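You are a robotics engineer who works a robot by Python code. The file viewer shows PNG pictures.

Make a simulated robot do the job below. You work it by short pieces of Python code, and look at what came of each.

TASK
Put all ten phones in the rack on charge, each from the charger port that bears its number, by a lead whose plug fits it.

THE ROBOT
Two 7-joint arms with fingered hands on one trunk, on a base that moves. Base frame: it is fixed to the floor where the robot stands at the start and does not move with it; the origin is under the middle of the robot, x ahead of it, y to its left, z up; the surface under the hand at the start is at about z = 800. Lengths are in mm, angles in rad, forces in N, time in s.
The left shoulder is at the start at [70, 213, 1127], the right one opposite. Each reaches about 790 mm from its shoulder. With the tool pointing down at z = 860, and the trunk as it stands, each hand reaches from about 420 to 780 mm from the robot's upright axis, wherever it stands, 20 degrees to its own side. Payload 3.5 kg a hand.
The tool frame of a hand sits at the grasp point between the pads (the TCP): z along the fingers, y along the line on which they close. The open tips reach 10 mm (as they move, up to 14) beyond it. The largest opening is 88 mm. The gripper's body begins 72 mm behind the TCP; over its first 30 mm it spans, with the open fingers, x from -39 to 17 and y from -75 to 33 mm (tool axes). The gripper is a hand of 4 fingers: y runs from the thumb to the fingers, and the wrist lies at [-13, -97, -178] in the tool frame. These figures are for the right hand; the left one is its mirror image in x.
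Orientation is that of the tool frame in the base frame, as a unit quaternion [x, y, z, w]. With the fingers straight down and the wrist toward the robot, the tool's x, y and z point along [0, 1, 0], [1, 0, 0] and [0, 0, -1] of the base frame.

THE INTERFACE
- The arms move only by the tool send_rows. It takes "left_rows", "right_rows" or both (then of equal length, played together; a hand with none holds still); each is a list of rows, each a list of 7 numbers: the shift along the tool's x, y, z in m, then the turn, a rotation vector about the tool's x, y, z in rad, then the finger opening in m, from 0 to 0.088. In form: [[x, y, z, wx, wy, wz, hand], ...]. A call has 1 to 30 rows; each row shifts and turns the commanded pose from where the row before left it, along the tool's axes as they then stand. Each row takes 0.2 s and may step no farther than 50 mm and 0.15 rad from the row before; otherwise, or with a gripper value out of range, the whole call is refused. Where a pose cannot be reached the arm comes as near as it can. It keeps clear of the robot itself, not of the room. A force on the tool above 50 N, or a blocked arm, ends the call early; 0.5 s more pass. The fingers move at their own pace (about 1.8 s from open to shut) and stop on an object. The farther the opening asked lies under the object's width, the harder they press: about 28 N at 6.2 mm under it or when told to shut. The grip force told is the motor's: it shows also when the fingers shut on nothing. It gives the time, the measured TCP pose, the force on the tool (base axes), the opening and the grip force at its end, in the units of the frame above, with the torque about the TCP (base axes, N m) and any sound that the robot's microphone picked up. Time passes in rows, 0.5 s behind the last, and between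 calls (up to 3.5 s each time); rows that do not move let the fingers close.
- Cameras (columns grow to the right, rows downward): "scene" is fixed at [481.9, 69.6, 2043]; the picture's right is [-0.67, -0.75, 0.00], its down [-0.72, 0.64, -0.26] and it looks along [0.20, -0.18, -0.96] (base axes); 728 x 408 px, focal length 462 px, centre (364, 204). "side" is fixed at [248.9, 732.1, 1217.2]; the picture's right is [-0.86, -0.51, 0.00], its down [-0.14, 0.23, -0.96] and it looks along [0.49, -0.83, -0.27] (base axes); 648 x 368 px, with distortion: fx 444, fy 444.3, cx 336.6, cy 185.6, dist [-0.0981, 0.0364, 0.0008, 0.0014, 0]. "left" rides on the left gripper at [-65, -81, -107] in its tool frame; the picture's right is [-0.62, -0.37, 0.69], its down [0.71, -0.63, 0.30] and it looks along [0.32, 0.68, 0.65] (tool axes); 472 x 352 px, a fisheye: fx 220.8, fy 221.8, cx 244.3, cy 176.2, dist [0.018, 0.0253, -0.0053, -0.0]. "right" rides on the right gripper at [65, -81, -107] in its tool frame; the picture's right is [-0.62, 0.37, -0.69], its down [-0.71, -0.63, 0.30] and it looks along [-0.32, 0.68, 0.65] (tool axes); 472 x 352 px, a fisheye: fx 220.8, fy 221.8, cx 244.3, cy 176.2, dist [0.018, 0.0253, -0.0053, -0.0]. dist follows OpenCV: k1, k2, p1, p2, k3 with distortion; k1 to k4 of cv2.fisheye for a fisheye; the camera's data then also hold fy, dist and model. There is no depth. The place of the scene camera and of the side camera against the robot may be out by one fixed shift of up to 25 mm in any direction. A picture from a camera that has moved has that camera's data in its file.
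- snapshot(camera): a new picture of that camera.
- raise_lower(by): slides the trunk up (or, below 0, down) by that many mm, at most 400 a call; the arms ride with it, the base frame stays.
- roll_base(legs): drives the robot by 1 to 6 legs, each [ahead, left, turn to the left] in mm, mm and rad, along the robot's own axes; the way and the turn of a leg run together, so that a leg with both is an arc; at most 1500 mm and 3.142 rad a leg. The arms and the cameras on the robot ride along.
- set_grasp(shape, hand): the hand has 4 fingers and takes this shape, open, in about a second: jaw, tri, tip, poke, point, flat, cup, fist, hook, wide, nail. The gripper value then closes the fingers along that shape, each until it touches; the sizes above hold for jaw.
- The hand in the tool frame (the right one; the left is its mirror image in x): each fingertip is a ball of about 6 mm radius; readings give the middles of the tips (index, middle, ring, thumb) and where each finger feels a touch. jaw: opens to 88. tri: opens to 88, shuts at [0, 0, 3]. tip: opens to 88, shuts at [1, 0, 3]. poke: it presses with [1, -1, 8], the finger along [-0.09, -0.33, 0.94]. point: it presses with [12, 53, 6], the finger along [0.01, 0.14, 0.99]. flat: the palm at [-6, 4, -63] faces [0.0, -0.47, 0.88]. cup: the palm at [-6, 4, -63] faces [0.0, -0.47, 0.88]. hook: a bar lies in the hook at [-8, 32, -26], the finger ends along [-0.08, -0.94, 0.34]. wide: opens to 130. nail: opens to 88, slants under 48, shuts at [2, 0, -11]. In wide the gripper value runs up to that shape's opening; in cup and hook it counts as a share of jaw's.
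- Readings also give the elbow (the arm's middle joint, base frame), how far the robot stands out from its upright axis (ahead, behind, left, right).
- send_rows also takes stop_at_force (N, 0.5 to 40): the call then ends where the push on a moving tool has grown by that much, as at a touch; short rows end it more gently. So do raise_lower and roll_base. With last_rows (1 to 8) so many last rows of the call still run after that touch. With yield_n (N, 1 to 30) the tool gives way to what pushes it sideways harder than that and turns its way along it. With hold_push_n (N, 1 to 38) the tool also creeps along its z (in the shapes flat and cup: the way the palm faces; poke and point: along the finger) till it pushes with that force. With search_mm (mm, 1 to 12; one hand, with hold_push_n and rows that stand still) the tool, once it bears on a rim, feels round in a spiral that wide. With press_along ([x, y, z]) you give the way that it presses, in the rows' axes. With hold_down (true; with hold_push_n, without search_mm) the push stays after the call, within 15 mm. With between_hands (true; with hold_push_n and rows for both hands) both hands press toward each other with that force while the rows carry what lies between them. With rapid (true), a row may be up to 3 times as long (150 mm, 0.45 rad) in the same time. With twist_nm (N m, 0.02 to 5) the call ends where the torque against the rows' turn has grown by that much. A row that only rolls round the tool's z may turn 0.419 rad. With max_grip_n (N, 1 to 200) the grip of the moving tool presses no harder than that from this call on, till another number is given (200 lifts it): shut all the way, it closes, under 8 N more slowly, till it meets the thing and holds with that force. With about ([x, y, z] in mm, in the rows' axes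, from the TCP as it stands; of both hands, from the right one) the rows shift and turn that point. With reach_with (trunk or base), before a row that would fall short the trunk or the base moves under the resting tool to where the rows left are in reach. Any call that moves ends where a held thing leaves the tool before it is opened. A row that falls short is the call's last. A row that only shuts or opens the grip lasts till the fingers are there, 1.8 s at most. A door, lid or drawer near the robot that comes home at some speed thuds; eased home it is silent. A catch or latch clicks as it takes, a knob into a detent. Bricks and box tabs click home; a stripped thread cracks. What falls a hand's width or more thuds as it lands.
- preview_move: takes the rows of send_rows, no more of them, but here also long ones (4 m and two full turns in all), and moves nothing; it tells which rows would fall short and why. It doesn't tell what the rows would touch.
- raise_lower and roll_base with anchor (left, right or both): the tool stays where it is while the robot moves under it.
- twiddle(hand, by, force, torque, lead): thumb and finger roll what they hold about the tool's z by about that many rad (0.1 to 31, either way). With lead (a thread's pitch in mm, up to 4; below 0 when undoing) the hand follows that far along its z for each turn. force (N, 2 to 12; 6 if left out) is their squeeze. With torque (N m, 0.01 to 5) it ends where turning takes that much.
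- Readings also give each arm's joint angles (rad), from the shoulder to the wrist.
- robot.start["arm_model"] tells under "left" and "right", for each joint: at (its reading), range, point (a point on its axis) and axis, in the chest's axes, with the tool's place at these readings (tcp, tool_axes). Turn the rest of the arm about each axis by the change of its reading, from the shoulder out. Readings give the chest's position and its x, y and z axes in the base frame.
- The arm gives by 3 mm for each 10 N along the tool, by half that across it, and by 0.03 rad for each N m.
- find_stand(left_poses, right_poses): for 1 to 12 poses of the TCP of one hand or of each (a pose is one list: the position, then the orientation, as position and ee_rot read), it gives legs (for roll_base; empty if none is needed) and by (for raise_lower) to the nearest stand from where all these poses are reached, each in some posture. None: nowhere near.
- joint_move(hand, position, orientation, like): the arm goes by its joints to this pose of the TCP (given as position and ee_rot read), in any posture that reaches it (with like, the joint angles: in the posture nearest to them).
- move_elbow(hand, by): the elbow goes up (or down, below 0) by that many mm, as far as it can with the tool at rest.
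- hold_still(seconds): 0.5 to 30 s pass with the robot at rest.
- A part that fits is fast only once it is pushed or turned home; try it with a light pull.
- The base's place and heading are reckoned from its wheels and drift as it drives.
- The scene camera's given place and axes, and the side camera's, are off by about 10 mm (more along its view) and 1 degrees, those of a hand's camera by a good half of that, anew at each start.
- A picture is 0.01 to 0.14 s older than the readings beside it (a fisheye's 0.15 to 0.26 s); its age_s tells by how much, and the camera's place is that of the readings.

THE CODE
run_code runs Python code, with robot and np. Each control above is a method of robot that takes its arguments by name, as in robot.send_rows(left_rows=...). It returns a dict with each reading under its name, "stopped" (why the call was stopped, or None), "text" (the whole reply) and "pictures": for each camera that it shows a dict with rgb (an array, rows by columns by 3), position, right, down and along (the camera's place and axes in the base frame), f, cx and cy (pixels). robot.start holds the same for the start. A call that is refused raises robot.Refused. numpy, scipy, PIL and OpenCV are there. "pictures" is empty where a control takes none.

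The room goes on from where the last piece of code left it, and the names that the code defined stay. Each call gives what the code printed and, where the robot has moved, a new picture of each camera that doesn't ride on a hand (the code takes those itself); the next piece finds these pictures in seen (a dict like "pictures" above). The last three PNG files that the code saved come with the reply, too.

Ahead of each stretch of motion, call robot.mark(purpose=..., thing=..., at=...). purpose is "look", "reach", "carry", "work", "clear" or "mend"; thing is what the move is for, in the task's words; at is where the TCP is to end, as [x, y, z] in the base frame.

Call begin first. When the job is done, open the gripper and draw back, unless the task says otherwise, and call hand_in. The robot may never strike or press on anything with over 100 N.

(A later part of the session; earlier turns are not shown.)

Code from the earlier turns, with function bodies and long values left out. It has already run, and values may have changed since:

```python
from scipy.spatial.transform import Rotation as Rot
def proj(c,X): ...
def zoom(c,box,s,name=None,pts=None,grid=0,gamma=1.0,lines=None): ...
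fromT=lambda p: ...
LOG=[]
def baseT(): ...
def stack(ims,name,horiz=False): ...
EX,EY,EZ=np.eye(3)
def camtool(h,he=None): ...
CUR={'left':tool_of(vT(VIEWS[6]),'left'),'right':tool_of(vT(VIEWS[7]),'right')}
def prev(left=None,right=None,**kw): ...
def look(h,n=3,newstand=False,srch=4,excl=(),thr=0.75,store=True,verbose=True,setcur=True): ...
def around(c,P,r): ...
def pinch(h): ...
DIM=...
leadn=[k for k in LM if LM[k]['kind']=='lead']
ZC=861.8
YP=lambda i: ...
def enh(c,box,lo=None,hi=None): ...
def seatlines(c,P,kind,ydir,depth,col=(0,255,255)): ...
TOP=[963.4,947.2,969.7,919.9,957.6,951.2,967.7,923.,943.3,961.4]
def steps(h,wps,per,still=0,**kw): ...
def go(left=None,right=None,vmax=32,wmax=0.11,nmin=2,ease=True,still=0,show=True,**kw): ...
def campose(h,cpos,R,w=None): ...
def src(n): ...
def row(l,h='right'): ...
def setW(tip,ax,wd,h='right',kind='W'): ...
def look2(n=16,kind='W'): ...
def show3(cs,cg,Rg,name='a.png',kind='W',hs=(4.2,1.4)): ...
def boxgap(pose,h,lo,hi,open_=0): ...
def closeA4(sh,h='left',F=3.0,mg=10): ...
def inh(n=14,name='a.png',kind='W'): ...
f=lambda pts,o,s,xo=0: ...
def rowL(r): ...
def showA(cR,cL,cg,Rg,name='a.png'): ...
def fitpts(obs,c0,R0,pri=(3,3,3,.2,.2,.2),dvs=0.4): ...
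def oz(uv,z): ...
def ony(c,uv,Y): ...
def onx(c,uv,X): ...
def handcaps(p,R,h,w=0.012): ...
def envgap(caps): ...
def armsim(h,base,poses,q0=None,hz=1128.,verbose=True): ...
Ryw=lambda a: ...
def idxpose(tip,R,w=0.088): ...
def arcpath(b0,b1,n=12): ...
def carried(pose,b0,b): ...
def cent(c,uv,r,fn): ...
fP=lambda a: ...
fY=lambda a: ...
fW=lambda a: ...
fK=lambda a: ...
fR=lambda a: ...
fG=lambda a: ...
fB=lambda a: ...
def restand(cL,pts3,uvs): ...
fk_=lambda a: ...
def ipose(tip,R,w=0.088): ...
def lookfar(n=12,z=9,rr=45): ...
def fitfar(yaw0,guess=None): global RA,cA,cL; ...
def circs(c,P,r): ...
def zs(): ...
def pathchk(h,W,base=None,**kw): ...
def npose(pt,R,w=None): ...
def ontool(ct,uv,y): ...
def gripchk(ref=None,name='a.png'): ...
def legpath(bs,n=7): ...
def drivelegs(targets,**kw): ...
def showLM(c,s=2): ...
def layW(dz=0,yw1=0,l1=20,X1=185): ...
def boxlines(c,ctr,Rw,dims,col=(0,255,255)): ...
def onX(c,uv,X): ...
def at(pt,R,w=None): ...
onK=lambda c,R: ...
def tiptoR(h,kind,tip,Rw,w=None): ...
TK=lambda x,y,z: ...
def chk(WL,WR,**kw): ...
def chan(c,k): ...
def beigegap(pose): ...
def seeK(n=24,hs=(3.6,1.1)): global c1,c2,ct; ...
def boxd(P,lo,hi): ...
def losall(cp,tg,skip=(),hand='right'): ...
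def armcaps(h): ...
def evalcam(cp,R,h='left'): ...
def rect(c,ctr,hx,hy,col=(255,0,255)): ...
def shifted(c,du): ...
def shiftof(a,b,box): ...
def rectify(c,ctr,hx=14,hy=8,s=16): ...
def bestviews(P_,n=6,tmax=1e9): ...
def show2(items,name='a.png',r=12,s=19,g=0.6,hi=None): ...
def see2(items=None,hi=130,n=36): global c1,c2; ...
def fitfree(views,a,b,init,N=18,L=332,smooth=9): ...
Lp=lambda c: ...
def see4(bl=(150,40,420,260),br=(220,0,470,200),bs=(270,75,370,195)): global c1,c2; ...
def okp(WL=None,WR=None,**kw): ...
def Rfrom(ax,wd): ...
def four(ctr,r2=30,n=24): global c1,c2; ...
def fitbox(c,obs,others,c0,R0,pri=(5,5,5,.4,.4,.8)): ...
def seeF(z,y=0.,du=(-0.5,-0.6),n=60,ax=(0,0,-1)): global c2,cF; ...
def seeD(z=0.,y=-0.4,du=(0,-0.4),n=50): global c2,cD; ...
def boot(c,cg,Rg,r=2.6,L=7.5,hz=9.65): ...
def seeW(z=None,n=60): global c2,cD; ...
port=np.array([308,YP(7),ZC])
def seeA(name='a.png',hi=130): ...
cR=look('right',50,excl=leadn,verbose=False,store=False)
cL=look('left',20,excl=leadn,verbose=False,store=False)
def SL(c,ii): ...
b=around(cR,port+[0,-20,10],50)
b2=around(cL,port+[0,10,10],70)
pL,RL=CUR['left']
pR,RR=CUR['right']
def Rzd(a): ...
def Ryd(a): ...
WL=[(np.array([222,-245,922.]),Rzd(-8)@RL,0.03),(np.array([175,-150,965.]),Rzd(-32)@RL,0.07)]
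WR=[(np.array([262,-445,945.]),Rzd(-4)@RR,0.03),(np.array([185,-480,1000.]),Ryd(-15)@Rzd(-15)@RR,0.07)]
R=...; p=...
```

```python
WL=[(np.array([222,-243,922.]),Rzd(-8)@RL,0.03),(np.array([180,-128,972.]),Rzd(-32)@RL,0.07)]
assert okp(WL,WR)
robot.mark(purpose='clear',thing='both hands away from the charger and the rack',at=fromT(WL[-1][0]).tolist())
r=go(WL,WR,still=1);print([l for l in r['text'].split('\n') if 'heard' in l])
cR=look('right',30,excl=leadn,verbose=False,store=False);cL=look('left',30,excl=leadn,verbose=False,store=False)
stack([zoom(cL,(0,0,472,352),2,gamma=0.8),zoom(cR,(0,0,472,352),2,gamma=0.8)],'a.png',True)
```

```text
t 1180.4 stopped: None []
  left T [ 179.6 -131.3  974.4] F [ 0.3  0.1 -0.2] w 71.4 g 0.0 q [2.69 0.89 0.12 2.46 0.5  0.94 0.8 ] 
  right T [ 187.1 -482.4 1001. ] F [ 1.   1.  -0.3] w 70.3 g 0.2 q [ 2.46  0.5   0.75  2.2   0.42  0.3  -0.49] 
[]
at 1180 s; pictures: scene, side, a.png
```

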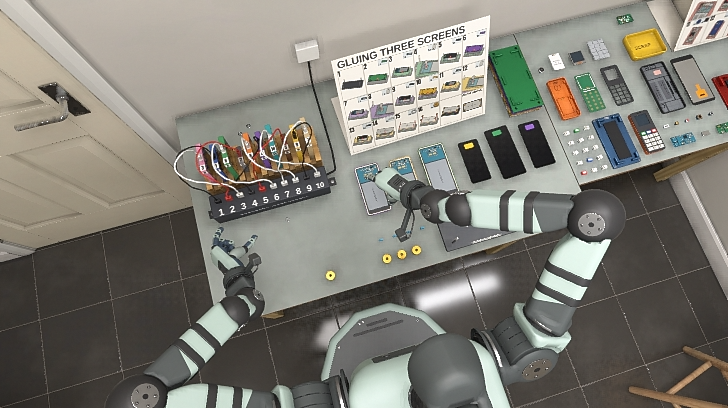

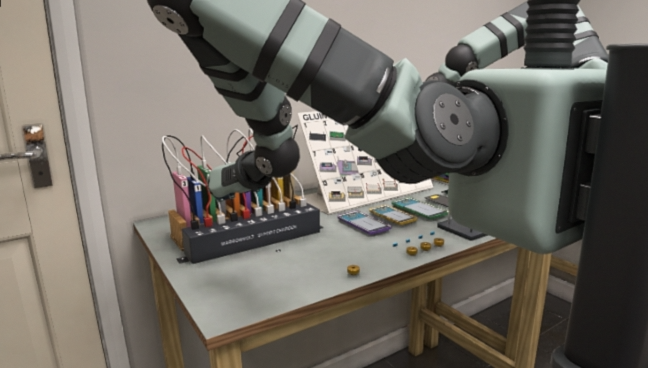

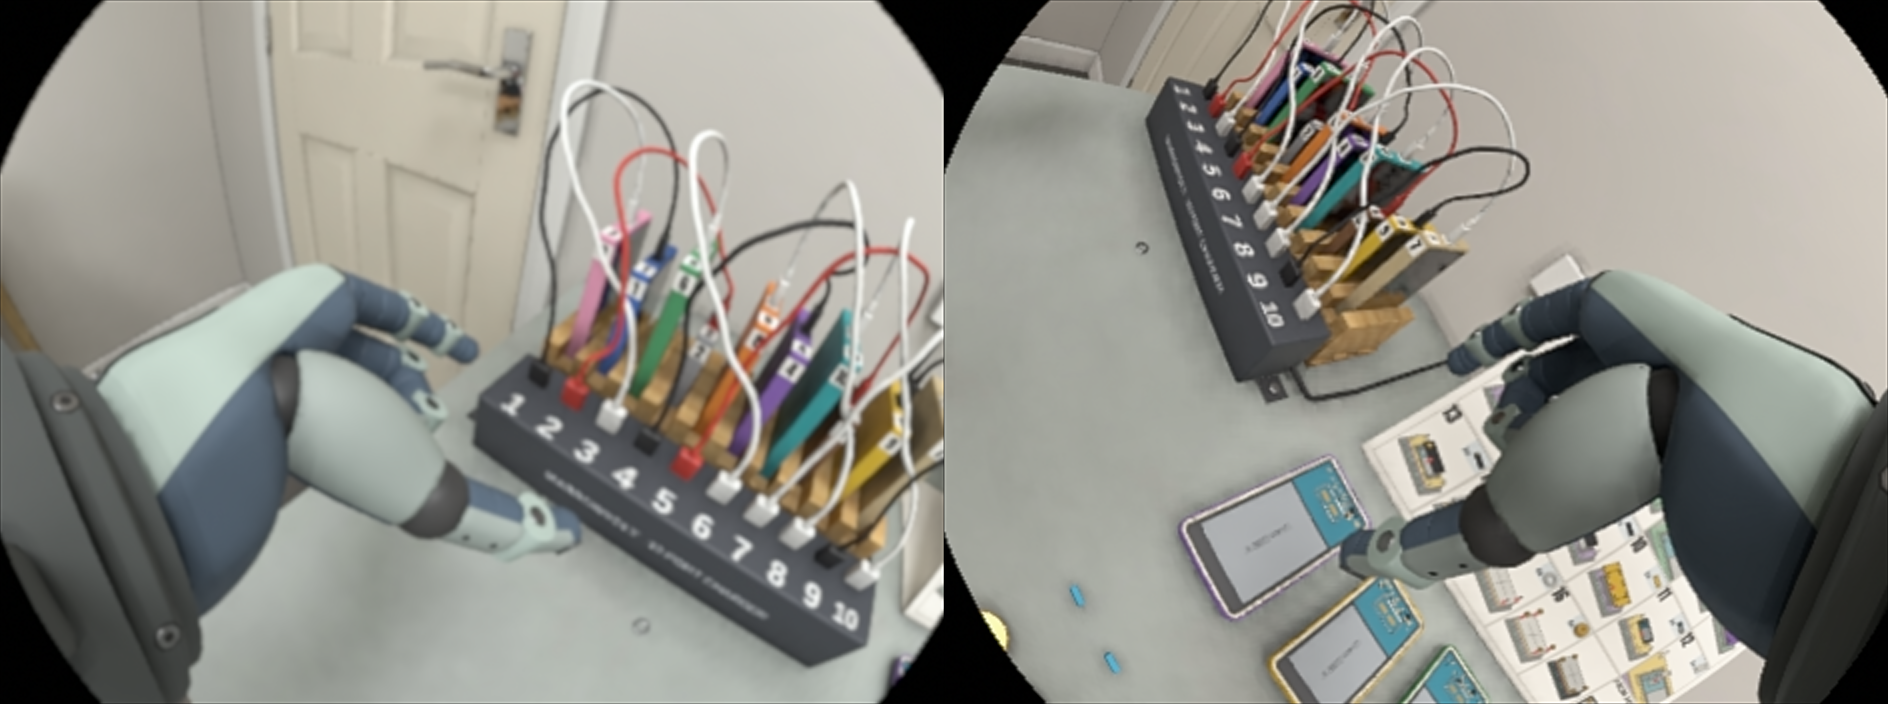

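```python
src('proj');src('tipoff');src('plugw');print({k:(v if not hasattr(v,'shape') or v.size<10 else v.shape) for k,v in cL.items()})
import cv2
from PIL import Image,ImageDraw
def upright(c,target,wmm,hmm,sc,gamma=0.8):
    C=np.array(c['position'],float);target=np.array(target,float);a=target-C;a/=np.linalg.norm(a);rt=np.cross(a,[0,0,1.]);rt/=np.linalg.norm(rt);dn=np.cross(a,rt)
    W,H=int(wmm*sc),int(hmm*sc);u,v=np.meshgrid((np.arange(W)-W/2)/sc,(np.arange(H)-H/2)/sc)
    P=target+u[...,None]*rt+v[...,None]*dn;q=np.array(proj(c,P.reshape(-1,3))).reshape(H,W,2).astype(np.float32)
    im=cv2.remap(np.asarray(c['rgb'],np.float32),q[...,0]-0.0,q[...,1]-0.0,cv2.INTER_CUBIC);im=(np.clip(im/255,0,1)**gamma*255).astype(np.uint8)
    def pr(X):
        X=np.atleast_2d(X)-C;k=np.linalg.norm(target-C)/(X@a);return np.c_[(X@rt)*k*sc+W/2,(X@dn)*k*sc+H/2]
    return Image.fromarray(im),pr
imL,prL=upright(cL,[360,-215,965],420,300,4);imL.save('a.png')
imR,prR=upright(cR,[360,-255,965],340,300,4);imR.save('b.png')
```

```text
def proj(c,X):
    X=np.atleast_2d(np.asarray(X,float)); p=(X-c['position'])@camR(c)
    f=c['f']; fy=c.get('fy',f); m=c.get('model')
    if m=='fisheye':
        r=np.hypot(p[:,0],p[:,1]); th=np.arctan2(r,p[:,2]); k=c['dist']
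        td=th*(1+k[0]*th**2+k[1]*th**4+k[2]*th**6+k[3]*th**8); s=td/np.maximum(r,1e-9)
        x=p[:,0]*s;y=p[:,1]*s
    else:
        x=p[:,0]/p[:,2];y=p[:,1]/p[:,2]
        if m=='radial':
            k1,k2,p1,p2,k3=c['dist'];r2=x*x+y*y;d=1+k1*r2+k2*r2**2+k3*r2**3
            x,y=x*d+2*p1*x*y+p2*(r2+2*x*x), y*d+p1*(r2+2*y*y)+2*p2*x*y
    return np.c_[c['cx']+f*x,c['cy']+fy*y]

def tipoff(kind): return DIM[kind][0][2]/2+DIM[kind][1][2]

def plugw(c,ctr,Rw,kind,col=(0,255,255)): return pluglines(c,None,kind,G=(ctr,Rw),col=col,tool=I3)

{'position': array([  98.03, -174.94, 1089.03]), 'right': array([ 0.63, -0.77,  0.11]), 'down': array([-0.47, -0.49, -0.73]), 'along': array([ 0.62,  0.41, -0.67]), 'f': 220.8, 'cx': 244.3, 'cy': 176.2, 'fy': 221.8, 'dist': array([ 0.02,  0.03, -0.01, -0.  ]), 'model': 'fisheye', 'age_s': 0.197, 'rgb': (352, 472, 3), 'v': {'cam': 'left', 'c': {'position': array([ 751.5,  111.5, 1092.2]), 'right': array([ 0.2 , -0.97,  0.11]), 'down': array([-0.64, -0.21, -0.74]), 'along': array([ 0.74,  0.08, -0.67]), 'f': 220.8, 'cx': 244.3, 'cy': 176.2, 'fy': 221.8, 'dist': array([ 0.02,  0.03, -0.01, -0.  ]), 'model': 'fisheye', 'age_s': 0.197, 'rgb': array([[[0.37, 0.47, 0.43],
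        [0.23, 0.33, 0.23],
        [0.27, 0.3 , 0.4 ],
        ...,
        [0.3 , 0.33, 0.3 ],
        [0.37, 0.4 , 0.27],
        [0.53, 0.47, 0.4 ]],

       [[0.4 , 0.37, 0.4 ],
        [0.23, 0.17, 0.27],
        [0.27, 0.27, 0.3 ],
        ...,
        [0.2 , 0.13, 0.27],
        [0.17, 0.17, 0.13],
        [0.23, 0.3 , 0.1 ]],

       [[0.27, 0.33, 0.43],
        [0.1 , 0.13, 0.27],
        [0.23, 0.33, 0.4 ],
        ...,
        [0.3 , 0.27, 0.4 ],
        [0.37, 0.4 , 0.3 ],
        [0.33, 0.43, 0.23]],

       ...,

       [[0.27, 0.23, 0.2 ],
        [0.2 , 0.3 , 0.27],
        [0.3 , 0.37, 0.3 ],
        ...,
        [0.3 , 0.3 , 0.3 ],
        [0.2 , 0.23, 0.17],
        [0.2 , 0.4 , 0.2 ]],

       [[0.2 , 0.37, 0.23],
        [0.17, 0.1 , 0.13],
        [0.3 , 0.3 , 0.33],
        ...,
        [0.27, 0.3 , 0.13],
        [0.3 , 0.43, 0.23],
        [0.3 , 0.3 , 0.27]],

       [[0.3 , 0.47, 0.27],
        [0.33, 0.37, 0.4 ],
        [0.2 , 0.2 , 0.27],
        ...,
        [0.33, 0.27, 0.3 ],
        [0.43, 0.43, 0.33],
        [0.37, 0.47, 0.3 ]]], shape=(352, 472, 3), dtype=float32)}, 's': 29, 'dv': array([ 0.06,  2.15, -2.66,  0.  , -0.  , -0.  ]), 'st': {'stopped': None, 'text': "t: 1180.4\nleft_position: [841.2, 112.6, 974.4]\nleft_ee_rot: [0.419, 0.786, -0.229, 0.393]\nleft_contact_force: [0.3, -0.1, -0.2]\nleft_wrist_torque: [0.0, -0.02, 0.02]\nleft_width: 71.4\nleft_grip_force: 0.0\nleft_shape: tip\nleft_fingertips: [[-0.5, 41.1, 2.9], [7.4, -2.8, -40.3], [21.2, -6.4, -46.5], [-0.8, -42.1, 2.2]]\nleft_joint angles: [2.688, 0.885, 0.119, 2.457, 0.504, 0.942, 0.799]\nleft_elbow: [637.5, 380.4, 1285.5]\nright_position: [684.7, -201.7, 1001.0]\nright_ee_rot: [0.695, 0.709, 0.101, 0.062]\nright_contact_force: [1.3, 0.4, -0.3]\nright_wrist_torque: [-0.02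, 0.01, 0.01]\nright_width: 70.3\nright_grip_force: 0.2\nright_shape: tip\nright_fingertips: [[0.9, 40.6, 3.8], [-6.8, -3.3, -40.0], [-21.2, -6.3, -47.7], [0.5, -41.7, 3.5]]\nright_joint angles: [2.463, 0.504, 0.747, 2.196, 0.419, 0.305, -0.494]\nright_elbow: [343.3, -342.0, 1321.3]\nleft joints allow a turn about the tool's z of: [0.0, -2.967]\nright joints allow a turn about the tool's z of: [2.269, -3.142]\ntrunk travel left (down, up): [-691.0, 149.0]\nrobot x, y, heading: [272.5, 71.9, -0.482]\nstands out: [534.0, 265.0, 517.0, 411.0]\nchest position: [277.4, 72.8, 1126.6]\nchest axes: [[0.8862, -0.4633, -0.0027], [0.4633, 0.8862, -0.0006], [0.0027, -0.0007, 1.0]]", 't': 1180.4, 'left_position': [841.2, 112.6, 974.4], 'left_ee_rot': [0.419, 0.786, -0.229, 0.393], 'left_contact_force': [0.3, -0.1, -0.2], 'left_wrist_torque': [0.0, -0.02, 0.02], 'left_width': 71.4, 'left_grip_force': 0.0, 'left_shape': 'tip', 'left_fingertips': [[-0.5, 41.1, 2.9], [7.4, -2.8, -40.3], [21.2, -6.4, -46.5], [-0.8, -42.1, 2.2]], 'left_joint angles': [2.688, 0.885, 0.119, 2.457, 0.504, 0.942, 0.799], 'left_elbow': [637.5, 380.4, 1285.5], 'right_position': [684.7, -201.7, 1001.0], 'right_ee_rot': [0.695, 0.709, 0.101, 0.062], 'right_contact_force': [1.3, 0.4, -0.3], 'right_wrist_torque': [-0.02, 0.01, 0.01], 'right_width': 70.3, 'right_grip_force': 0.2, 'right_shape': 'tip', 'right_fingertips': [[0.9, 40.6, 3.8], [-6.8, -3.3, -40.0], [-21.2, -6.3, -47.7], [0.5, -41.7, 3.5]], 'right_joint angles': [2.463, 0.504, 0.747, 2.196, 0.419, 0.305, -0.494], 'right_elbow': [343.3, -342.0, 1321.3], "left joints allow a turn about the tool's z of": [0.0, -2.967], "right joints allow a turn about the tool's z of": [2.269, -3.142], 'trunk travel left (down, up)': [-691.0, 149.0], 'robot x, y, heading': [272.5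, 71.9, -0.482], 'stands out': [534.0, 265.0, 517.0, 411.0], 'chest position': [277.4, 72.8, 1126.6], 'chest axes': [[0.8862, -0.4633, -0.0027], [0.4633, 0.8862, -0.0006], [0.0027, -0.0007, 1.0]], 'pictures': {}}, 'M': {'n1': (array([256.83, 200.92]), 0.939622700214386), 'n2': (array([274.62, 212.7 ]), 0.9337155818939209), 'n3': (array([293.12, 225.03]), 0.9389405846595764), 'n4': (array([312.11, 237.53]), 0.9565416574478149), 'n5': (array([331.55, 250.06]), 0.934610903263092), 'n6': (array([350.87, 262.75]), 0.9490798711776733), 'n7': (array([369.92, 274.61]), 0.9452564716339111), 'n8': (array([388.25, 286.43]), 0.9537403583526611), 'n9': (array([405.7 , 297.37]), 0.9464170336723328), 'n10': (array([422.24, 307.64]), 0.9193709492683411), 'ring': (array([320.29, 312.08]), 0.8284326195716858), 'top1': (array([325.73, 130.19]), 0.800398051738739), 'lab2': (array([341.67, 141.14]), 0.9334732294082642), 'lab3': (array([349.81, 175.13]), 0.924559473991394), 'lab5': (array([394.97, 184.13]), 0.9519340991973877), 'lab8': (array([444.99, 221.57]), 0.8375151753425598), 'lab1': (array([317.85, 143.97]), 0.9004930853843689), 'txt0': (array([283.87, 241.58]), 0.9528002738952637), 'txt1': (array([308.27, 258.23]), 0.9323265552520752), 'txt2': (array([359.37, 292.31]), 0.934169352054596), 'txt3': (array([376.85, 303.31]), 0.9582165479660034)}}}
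at 1180 s; pictures: a.png, b.png
```

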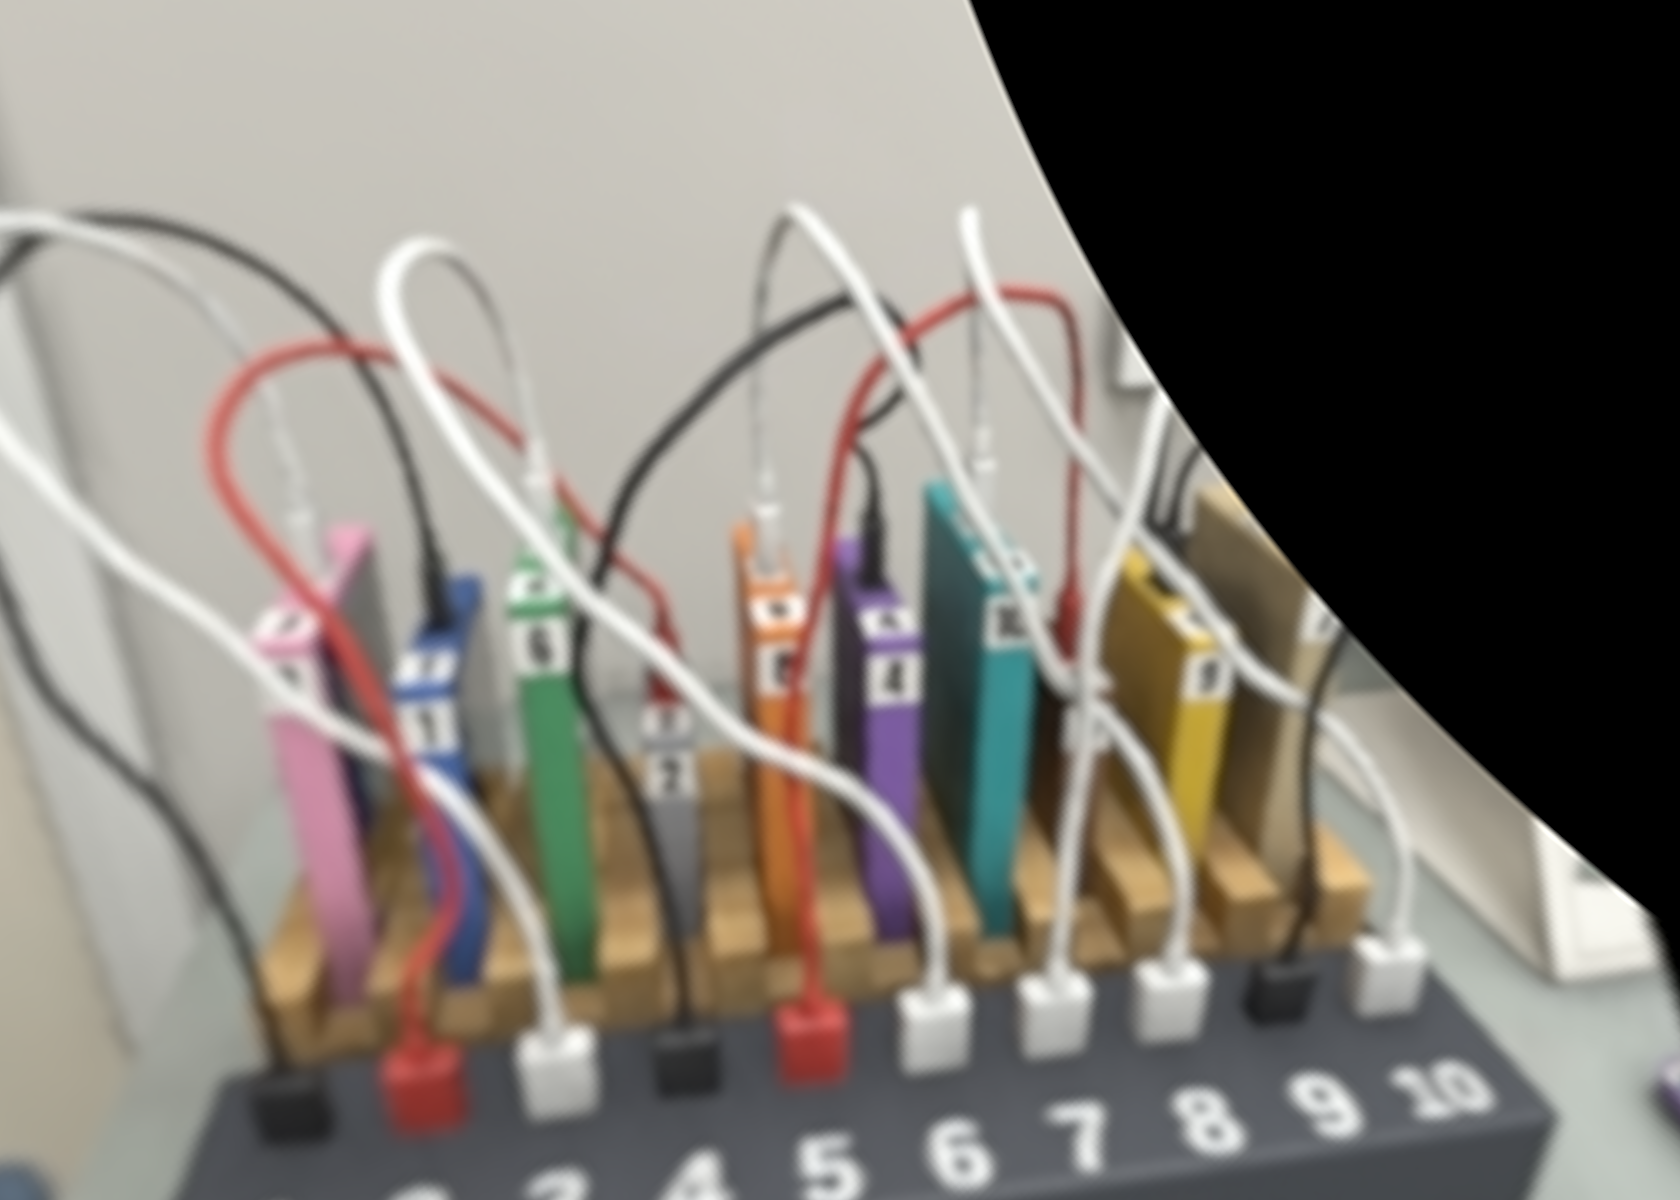

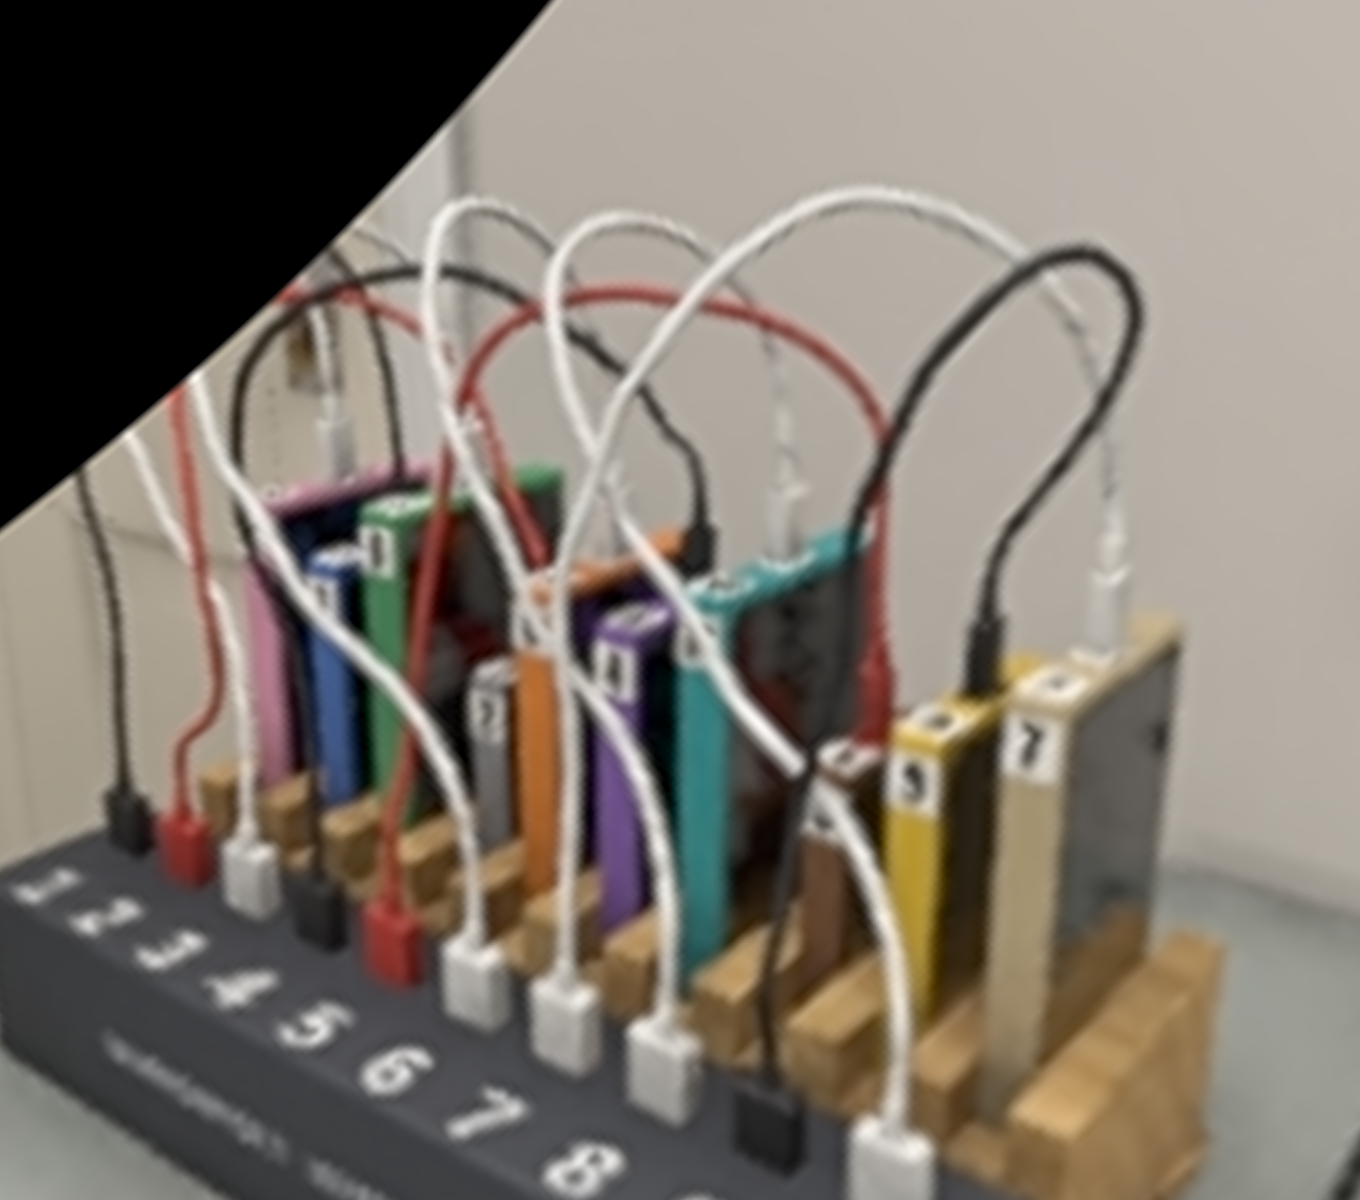

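```python
print(DIM)
num=[3,1,6,2,8,4,10,5,9,7]
def tile(c,P,w=36,h=56,sc=8,marks=()):
    im,pr=upright(c,np.array(P)+[0,0,14],w,h,sc,0.75);d=ImageDraw.Draw(im)
    for z,col in marks:
        q=pr(np.array(P)+[0,0,z])[0];d.line([0,q[1],40,q[1]],fill=col,width=2);d.line([im.width-40,q[1],im.width,q[1]],fill=col,width=2)
    return im
for nm,c in(('a.png',cL),('b.png',cR)):
    W=Image.new('RGB',(288*5,448*2))
    for j in range(10):
        t=tile(c,[400,YP(j+1),TOP[j]],marks=[(0,(0,255,255)),(10,(255,255,0)),(20,(255,255,0)),(30,(255,255,0))]);ImageDraw.Draw(t).text((4,4),str(num[j]),fill=(255,0,255));W.paste(t,(288*(j%5),448*(j//5)))
    W.save(nm)
b2=(255,165,445,310)
stack([zoom(enh(cL,b2),b2,9,gamma=0.7,lines=SL(cL,range(1,11)))],'c.png',True)
```

```text
{'A': ((7.2, 15.1, 19.2), (4.5, 12, 8.5)), 'W': ((6.5, 11.7, 19.3), (2.6, 8.3, 7)), 'K': ((5.8, 10.2, 19.2), (2, 6.9, 6)), 'R': ((7.9, 7.9, 20), (3, 3, 8))}
at 1180 s; pictures: a.png, b.png, c.png
```

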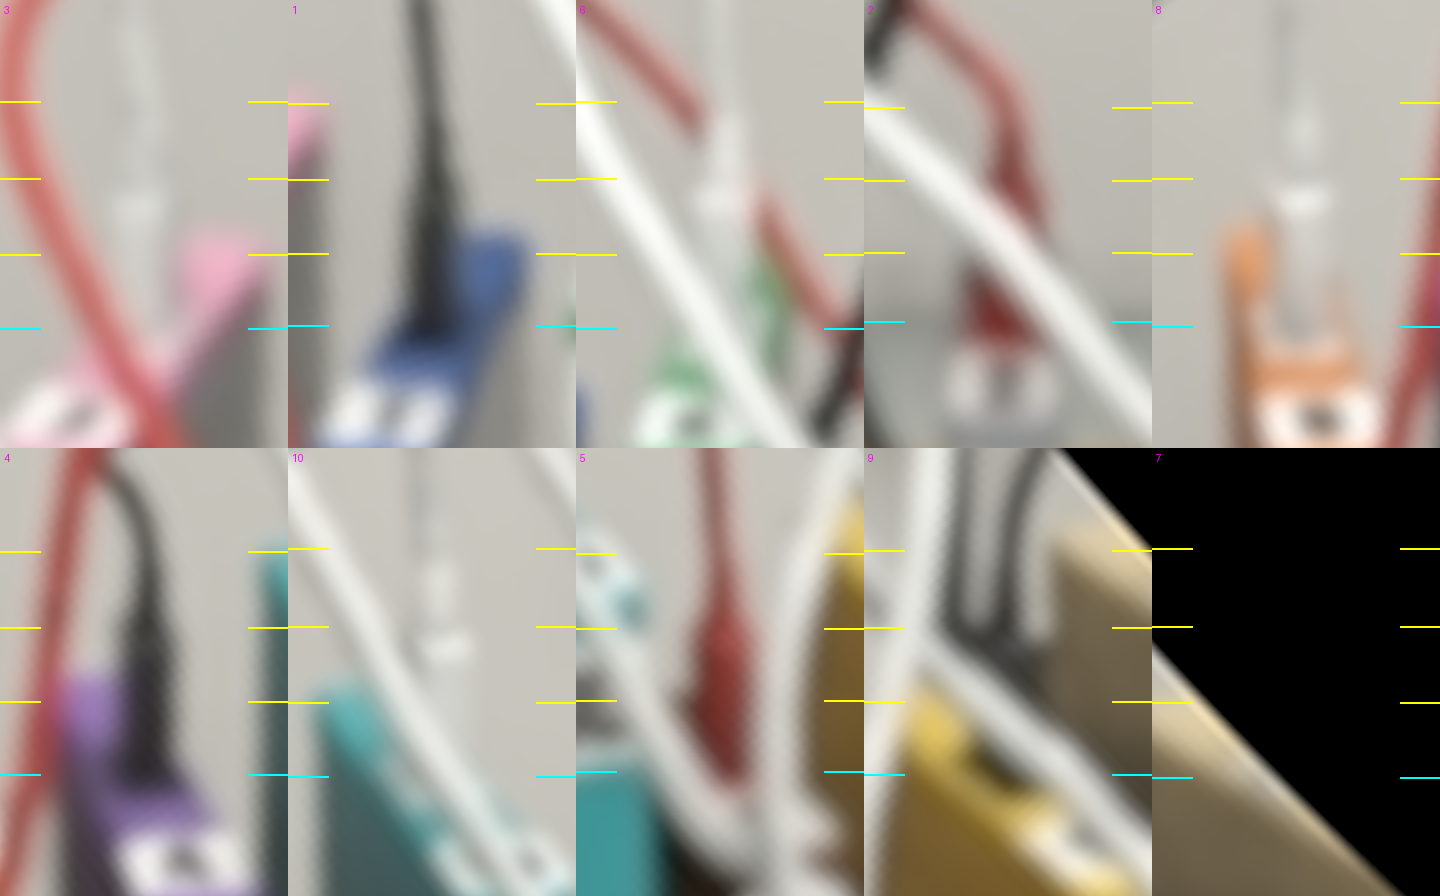

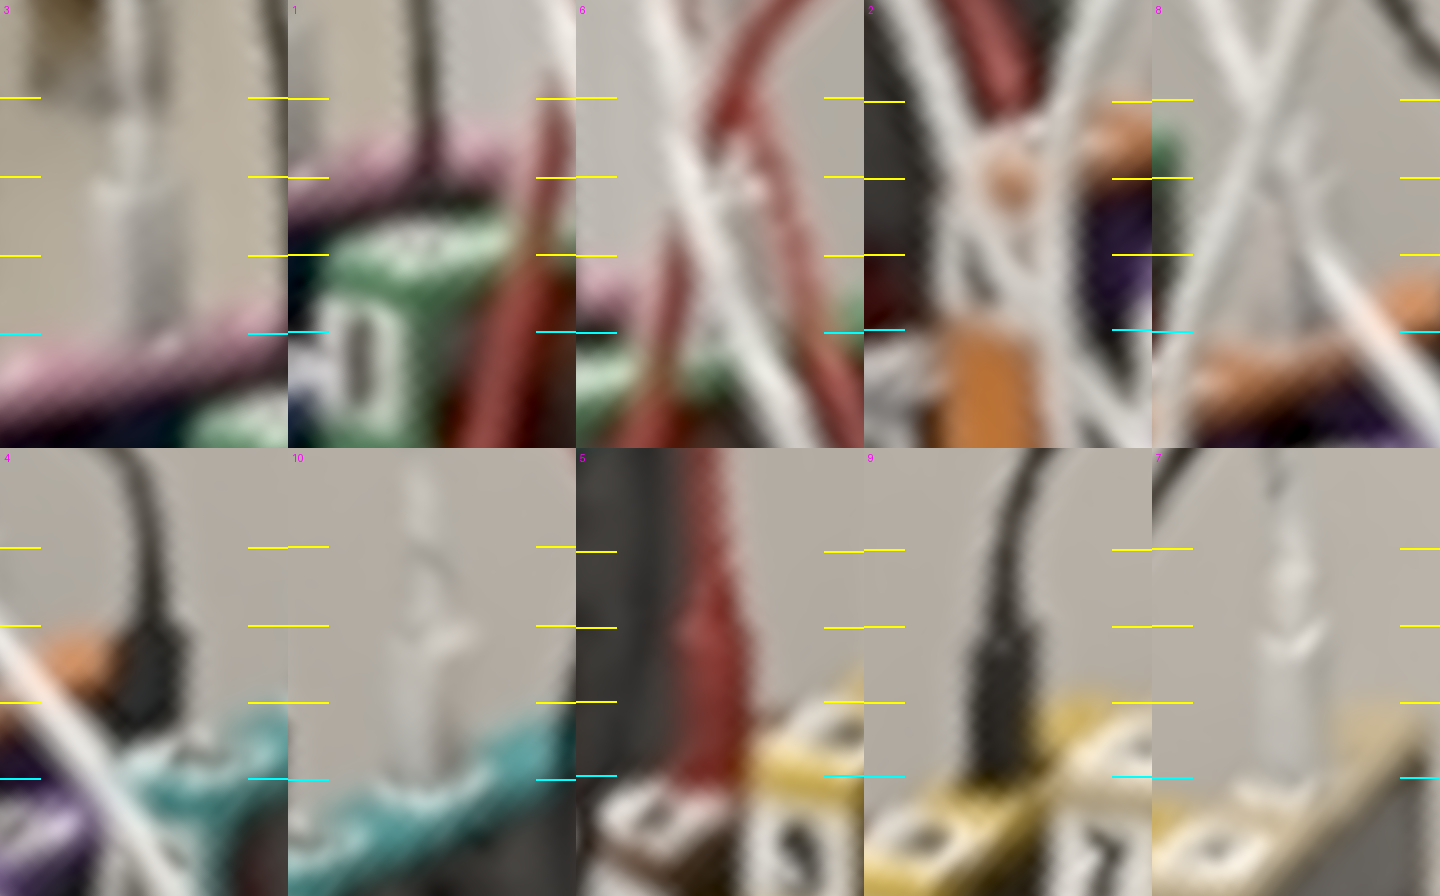

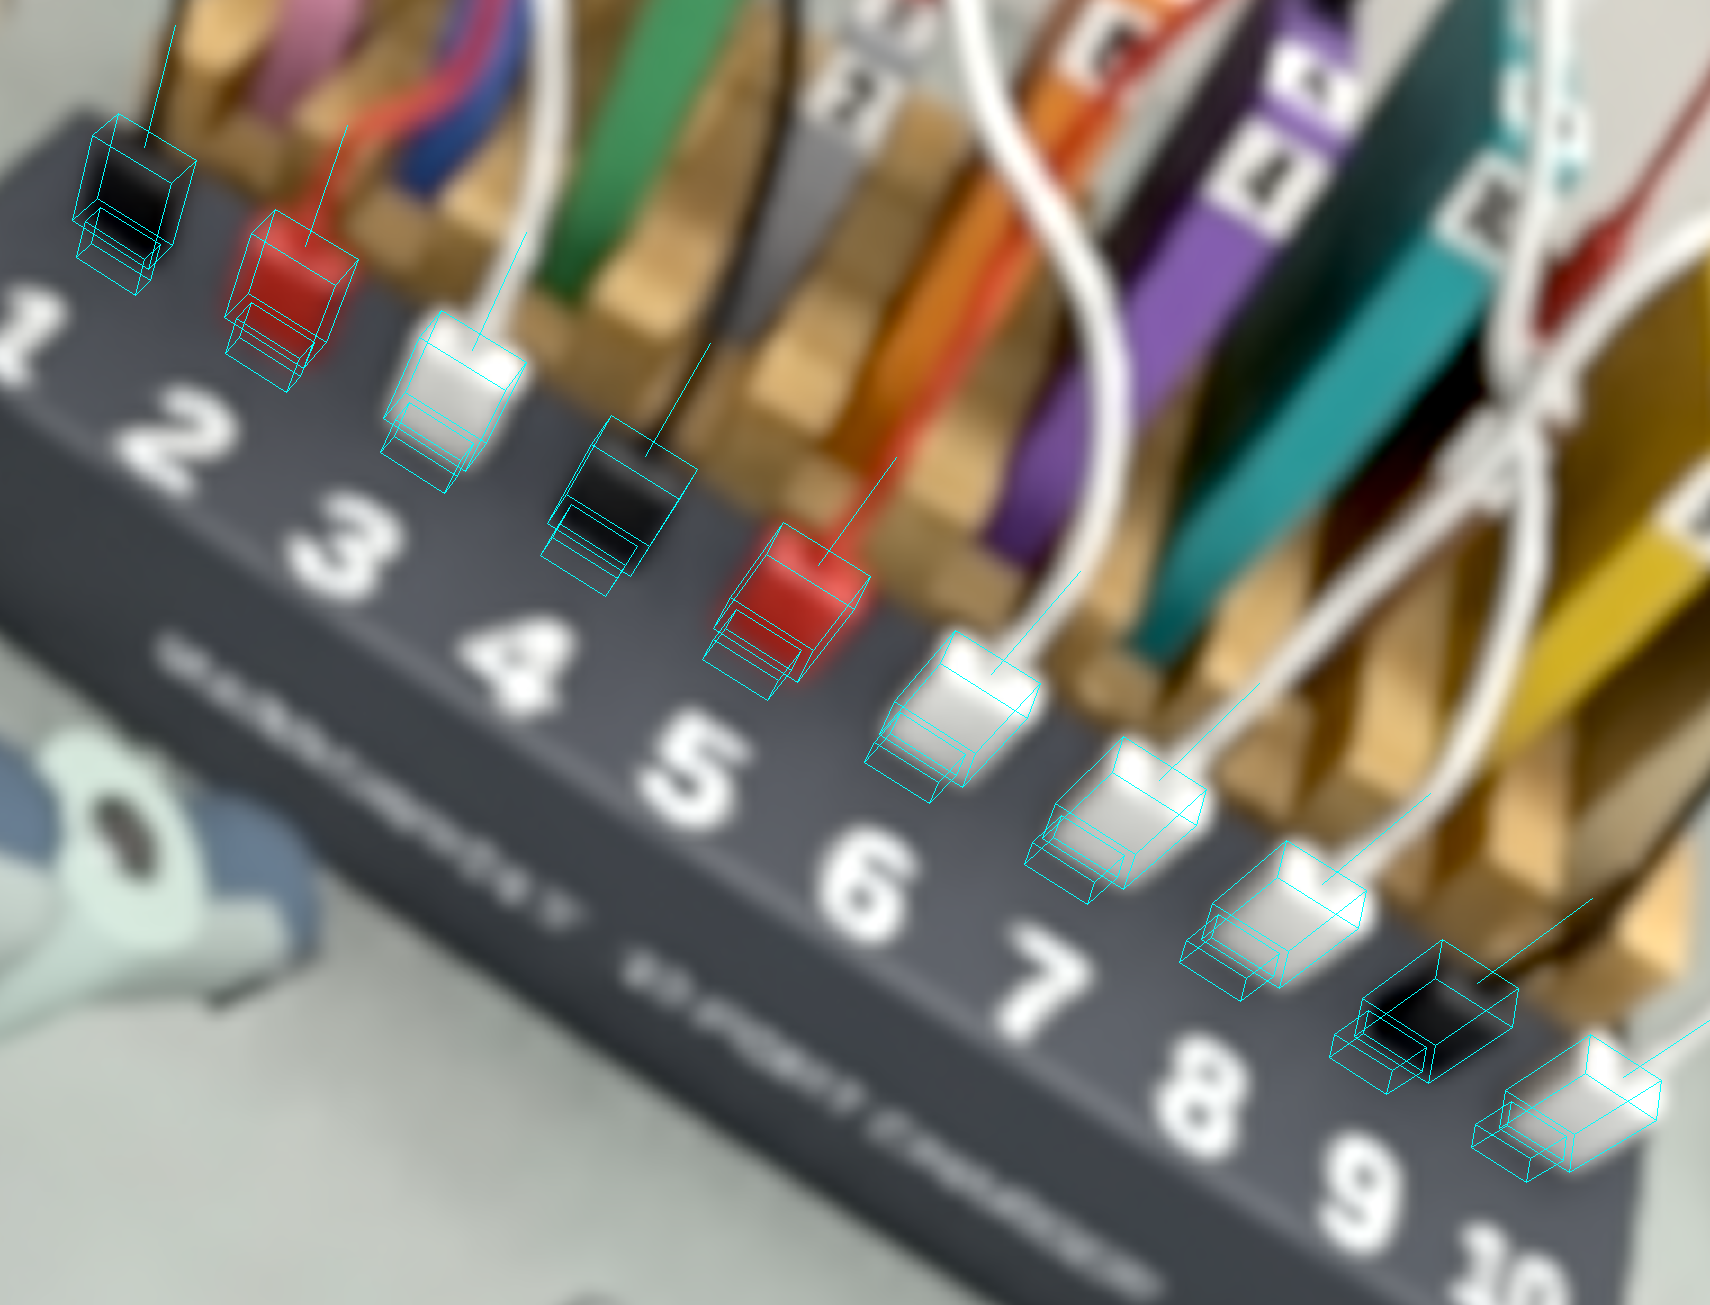

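```python
s0=robot.start['pictures']['scene']['rgb'];s1=robot.snapshot(camera='scene')['pictures']['scene']['rgb']
box=(150,0,728,340)
A=Image.fromarray(np.asarray(s0,np.uint8)).crop(box).resize((1734,1020),Image.BICUBIC);B=Image.fromarray(np.asarray(s1,np.uint8)).crop(box).resize((1734,1020),Image.BICUBIC)
A.save('a.png'); B.save('b.png')
```

```text
at 1180 s; pictures: a.png, b.png
```

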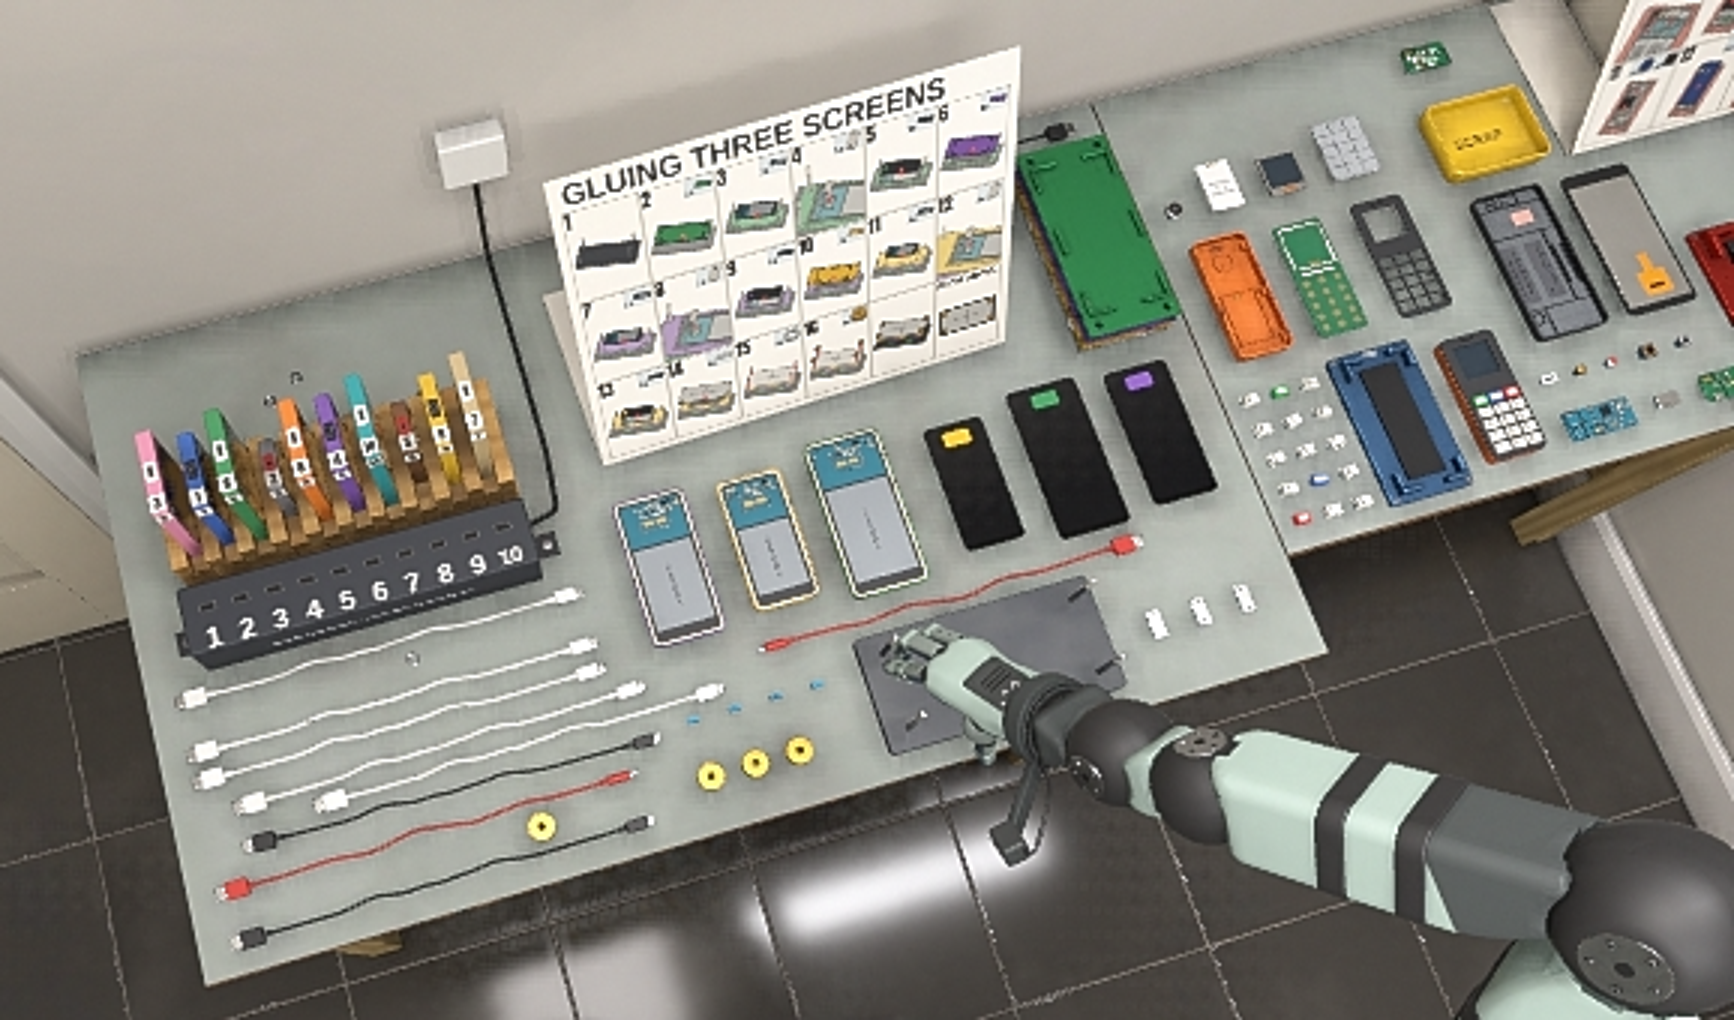

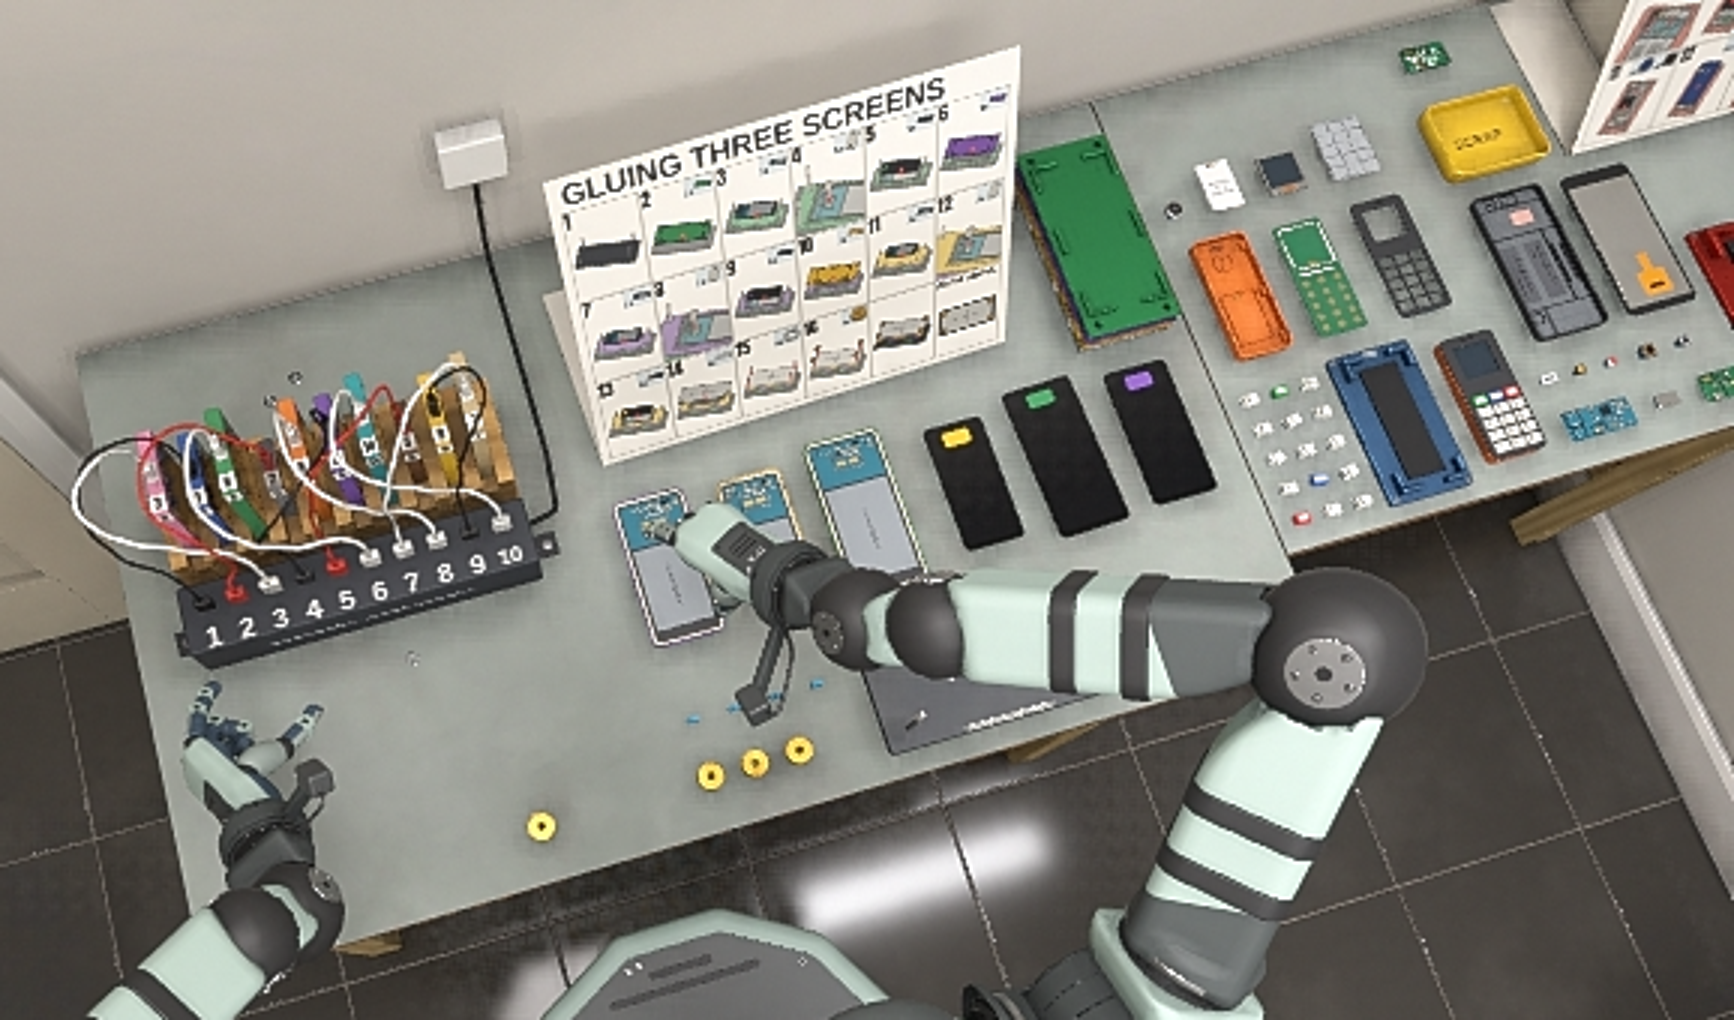

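Request:
hand_in()

```text
Handed in.
```

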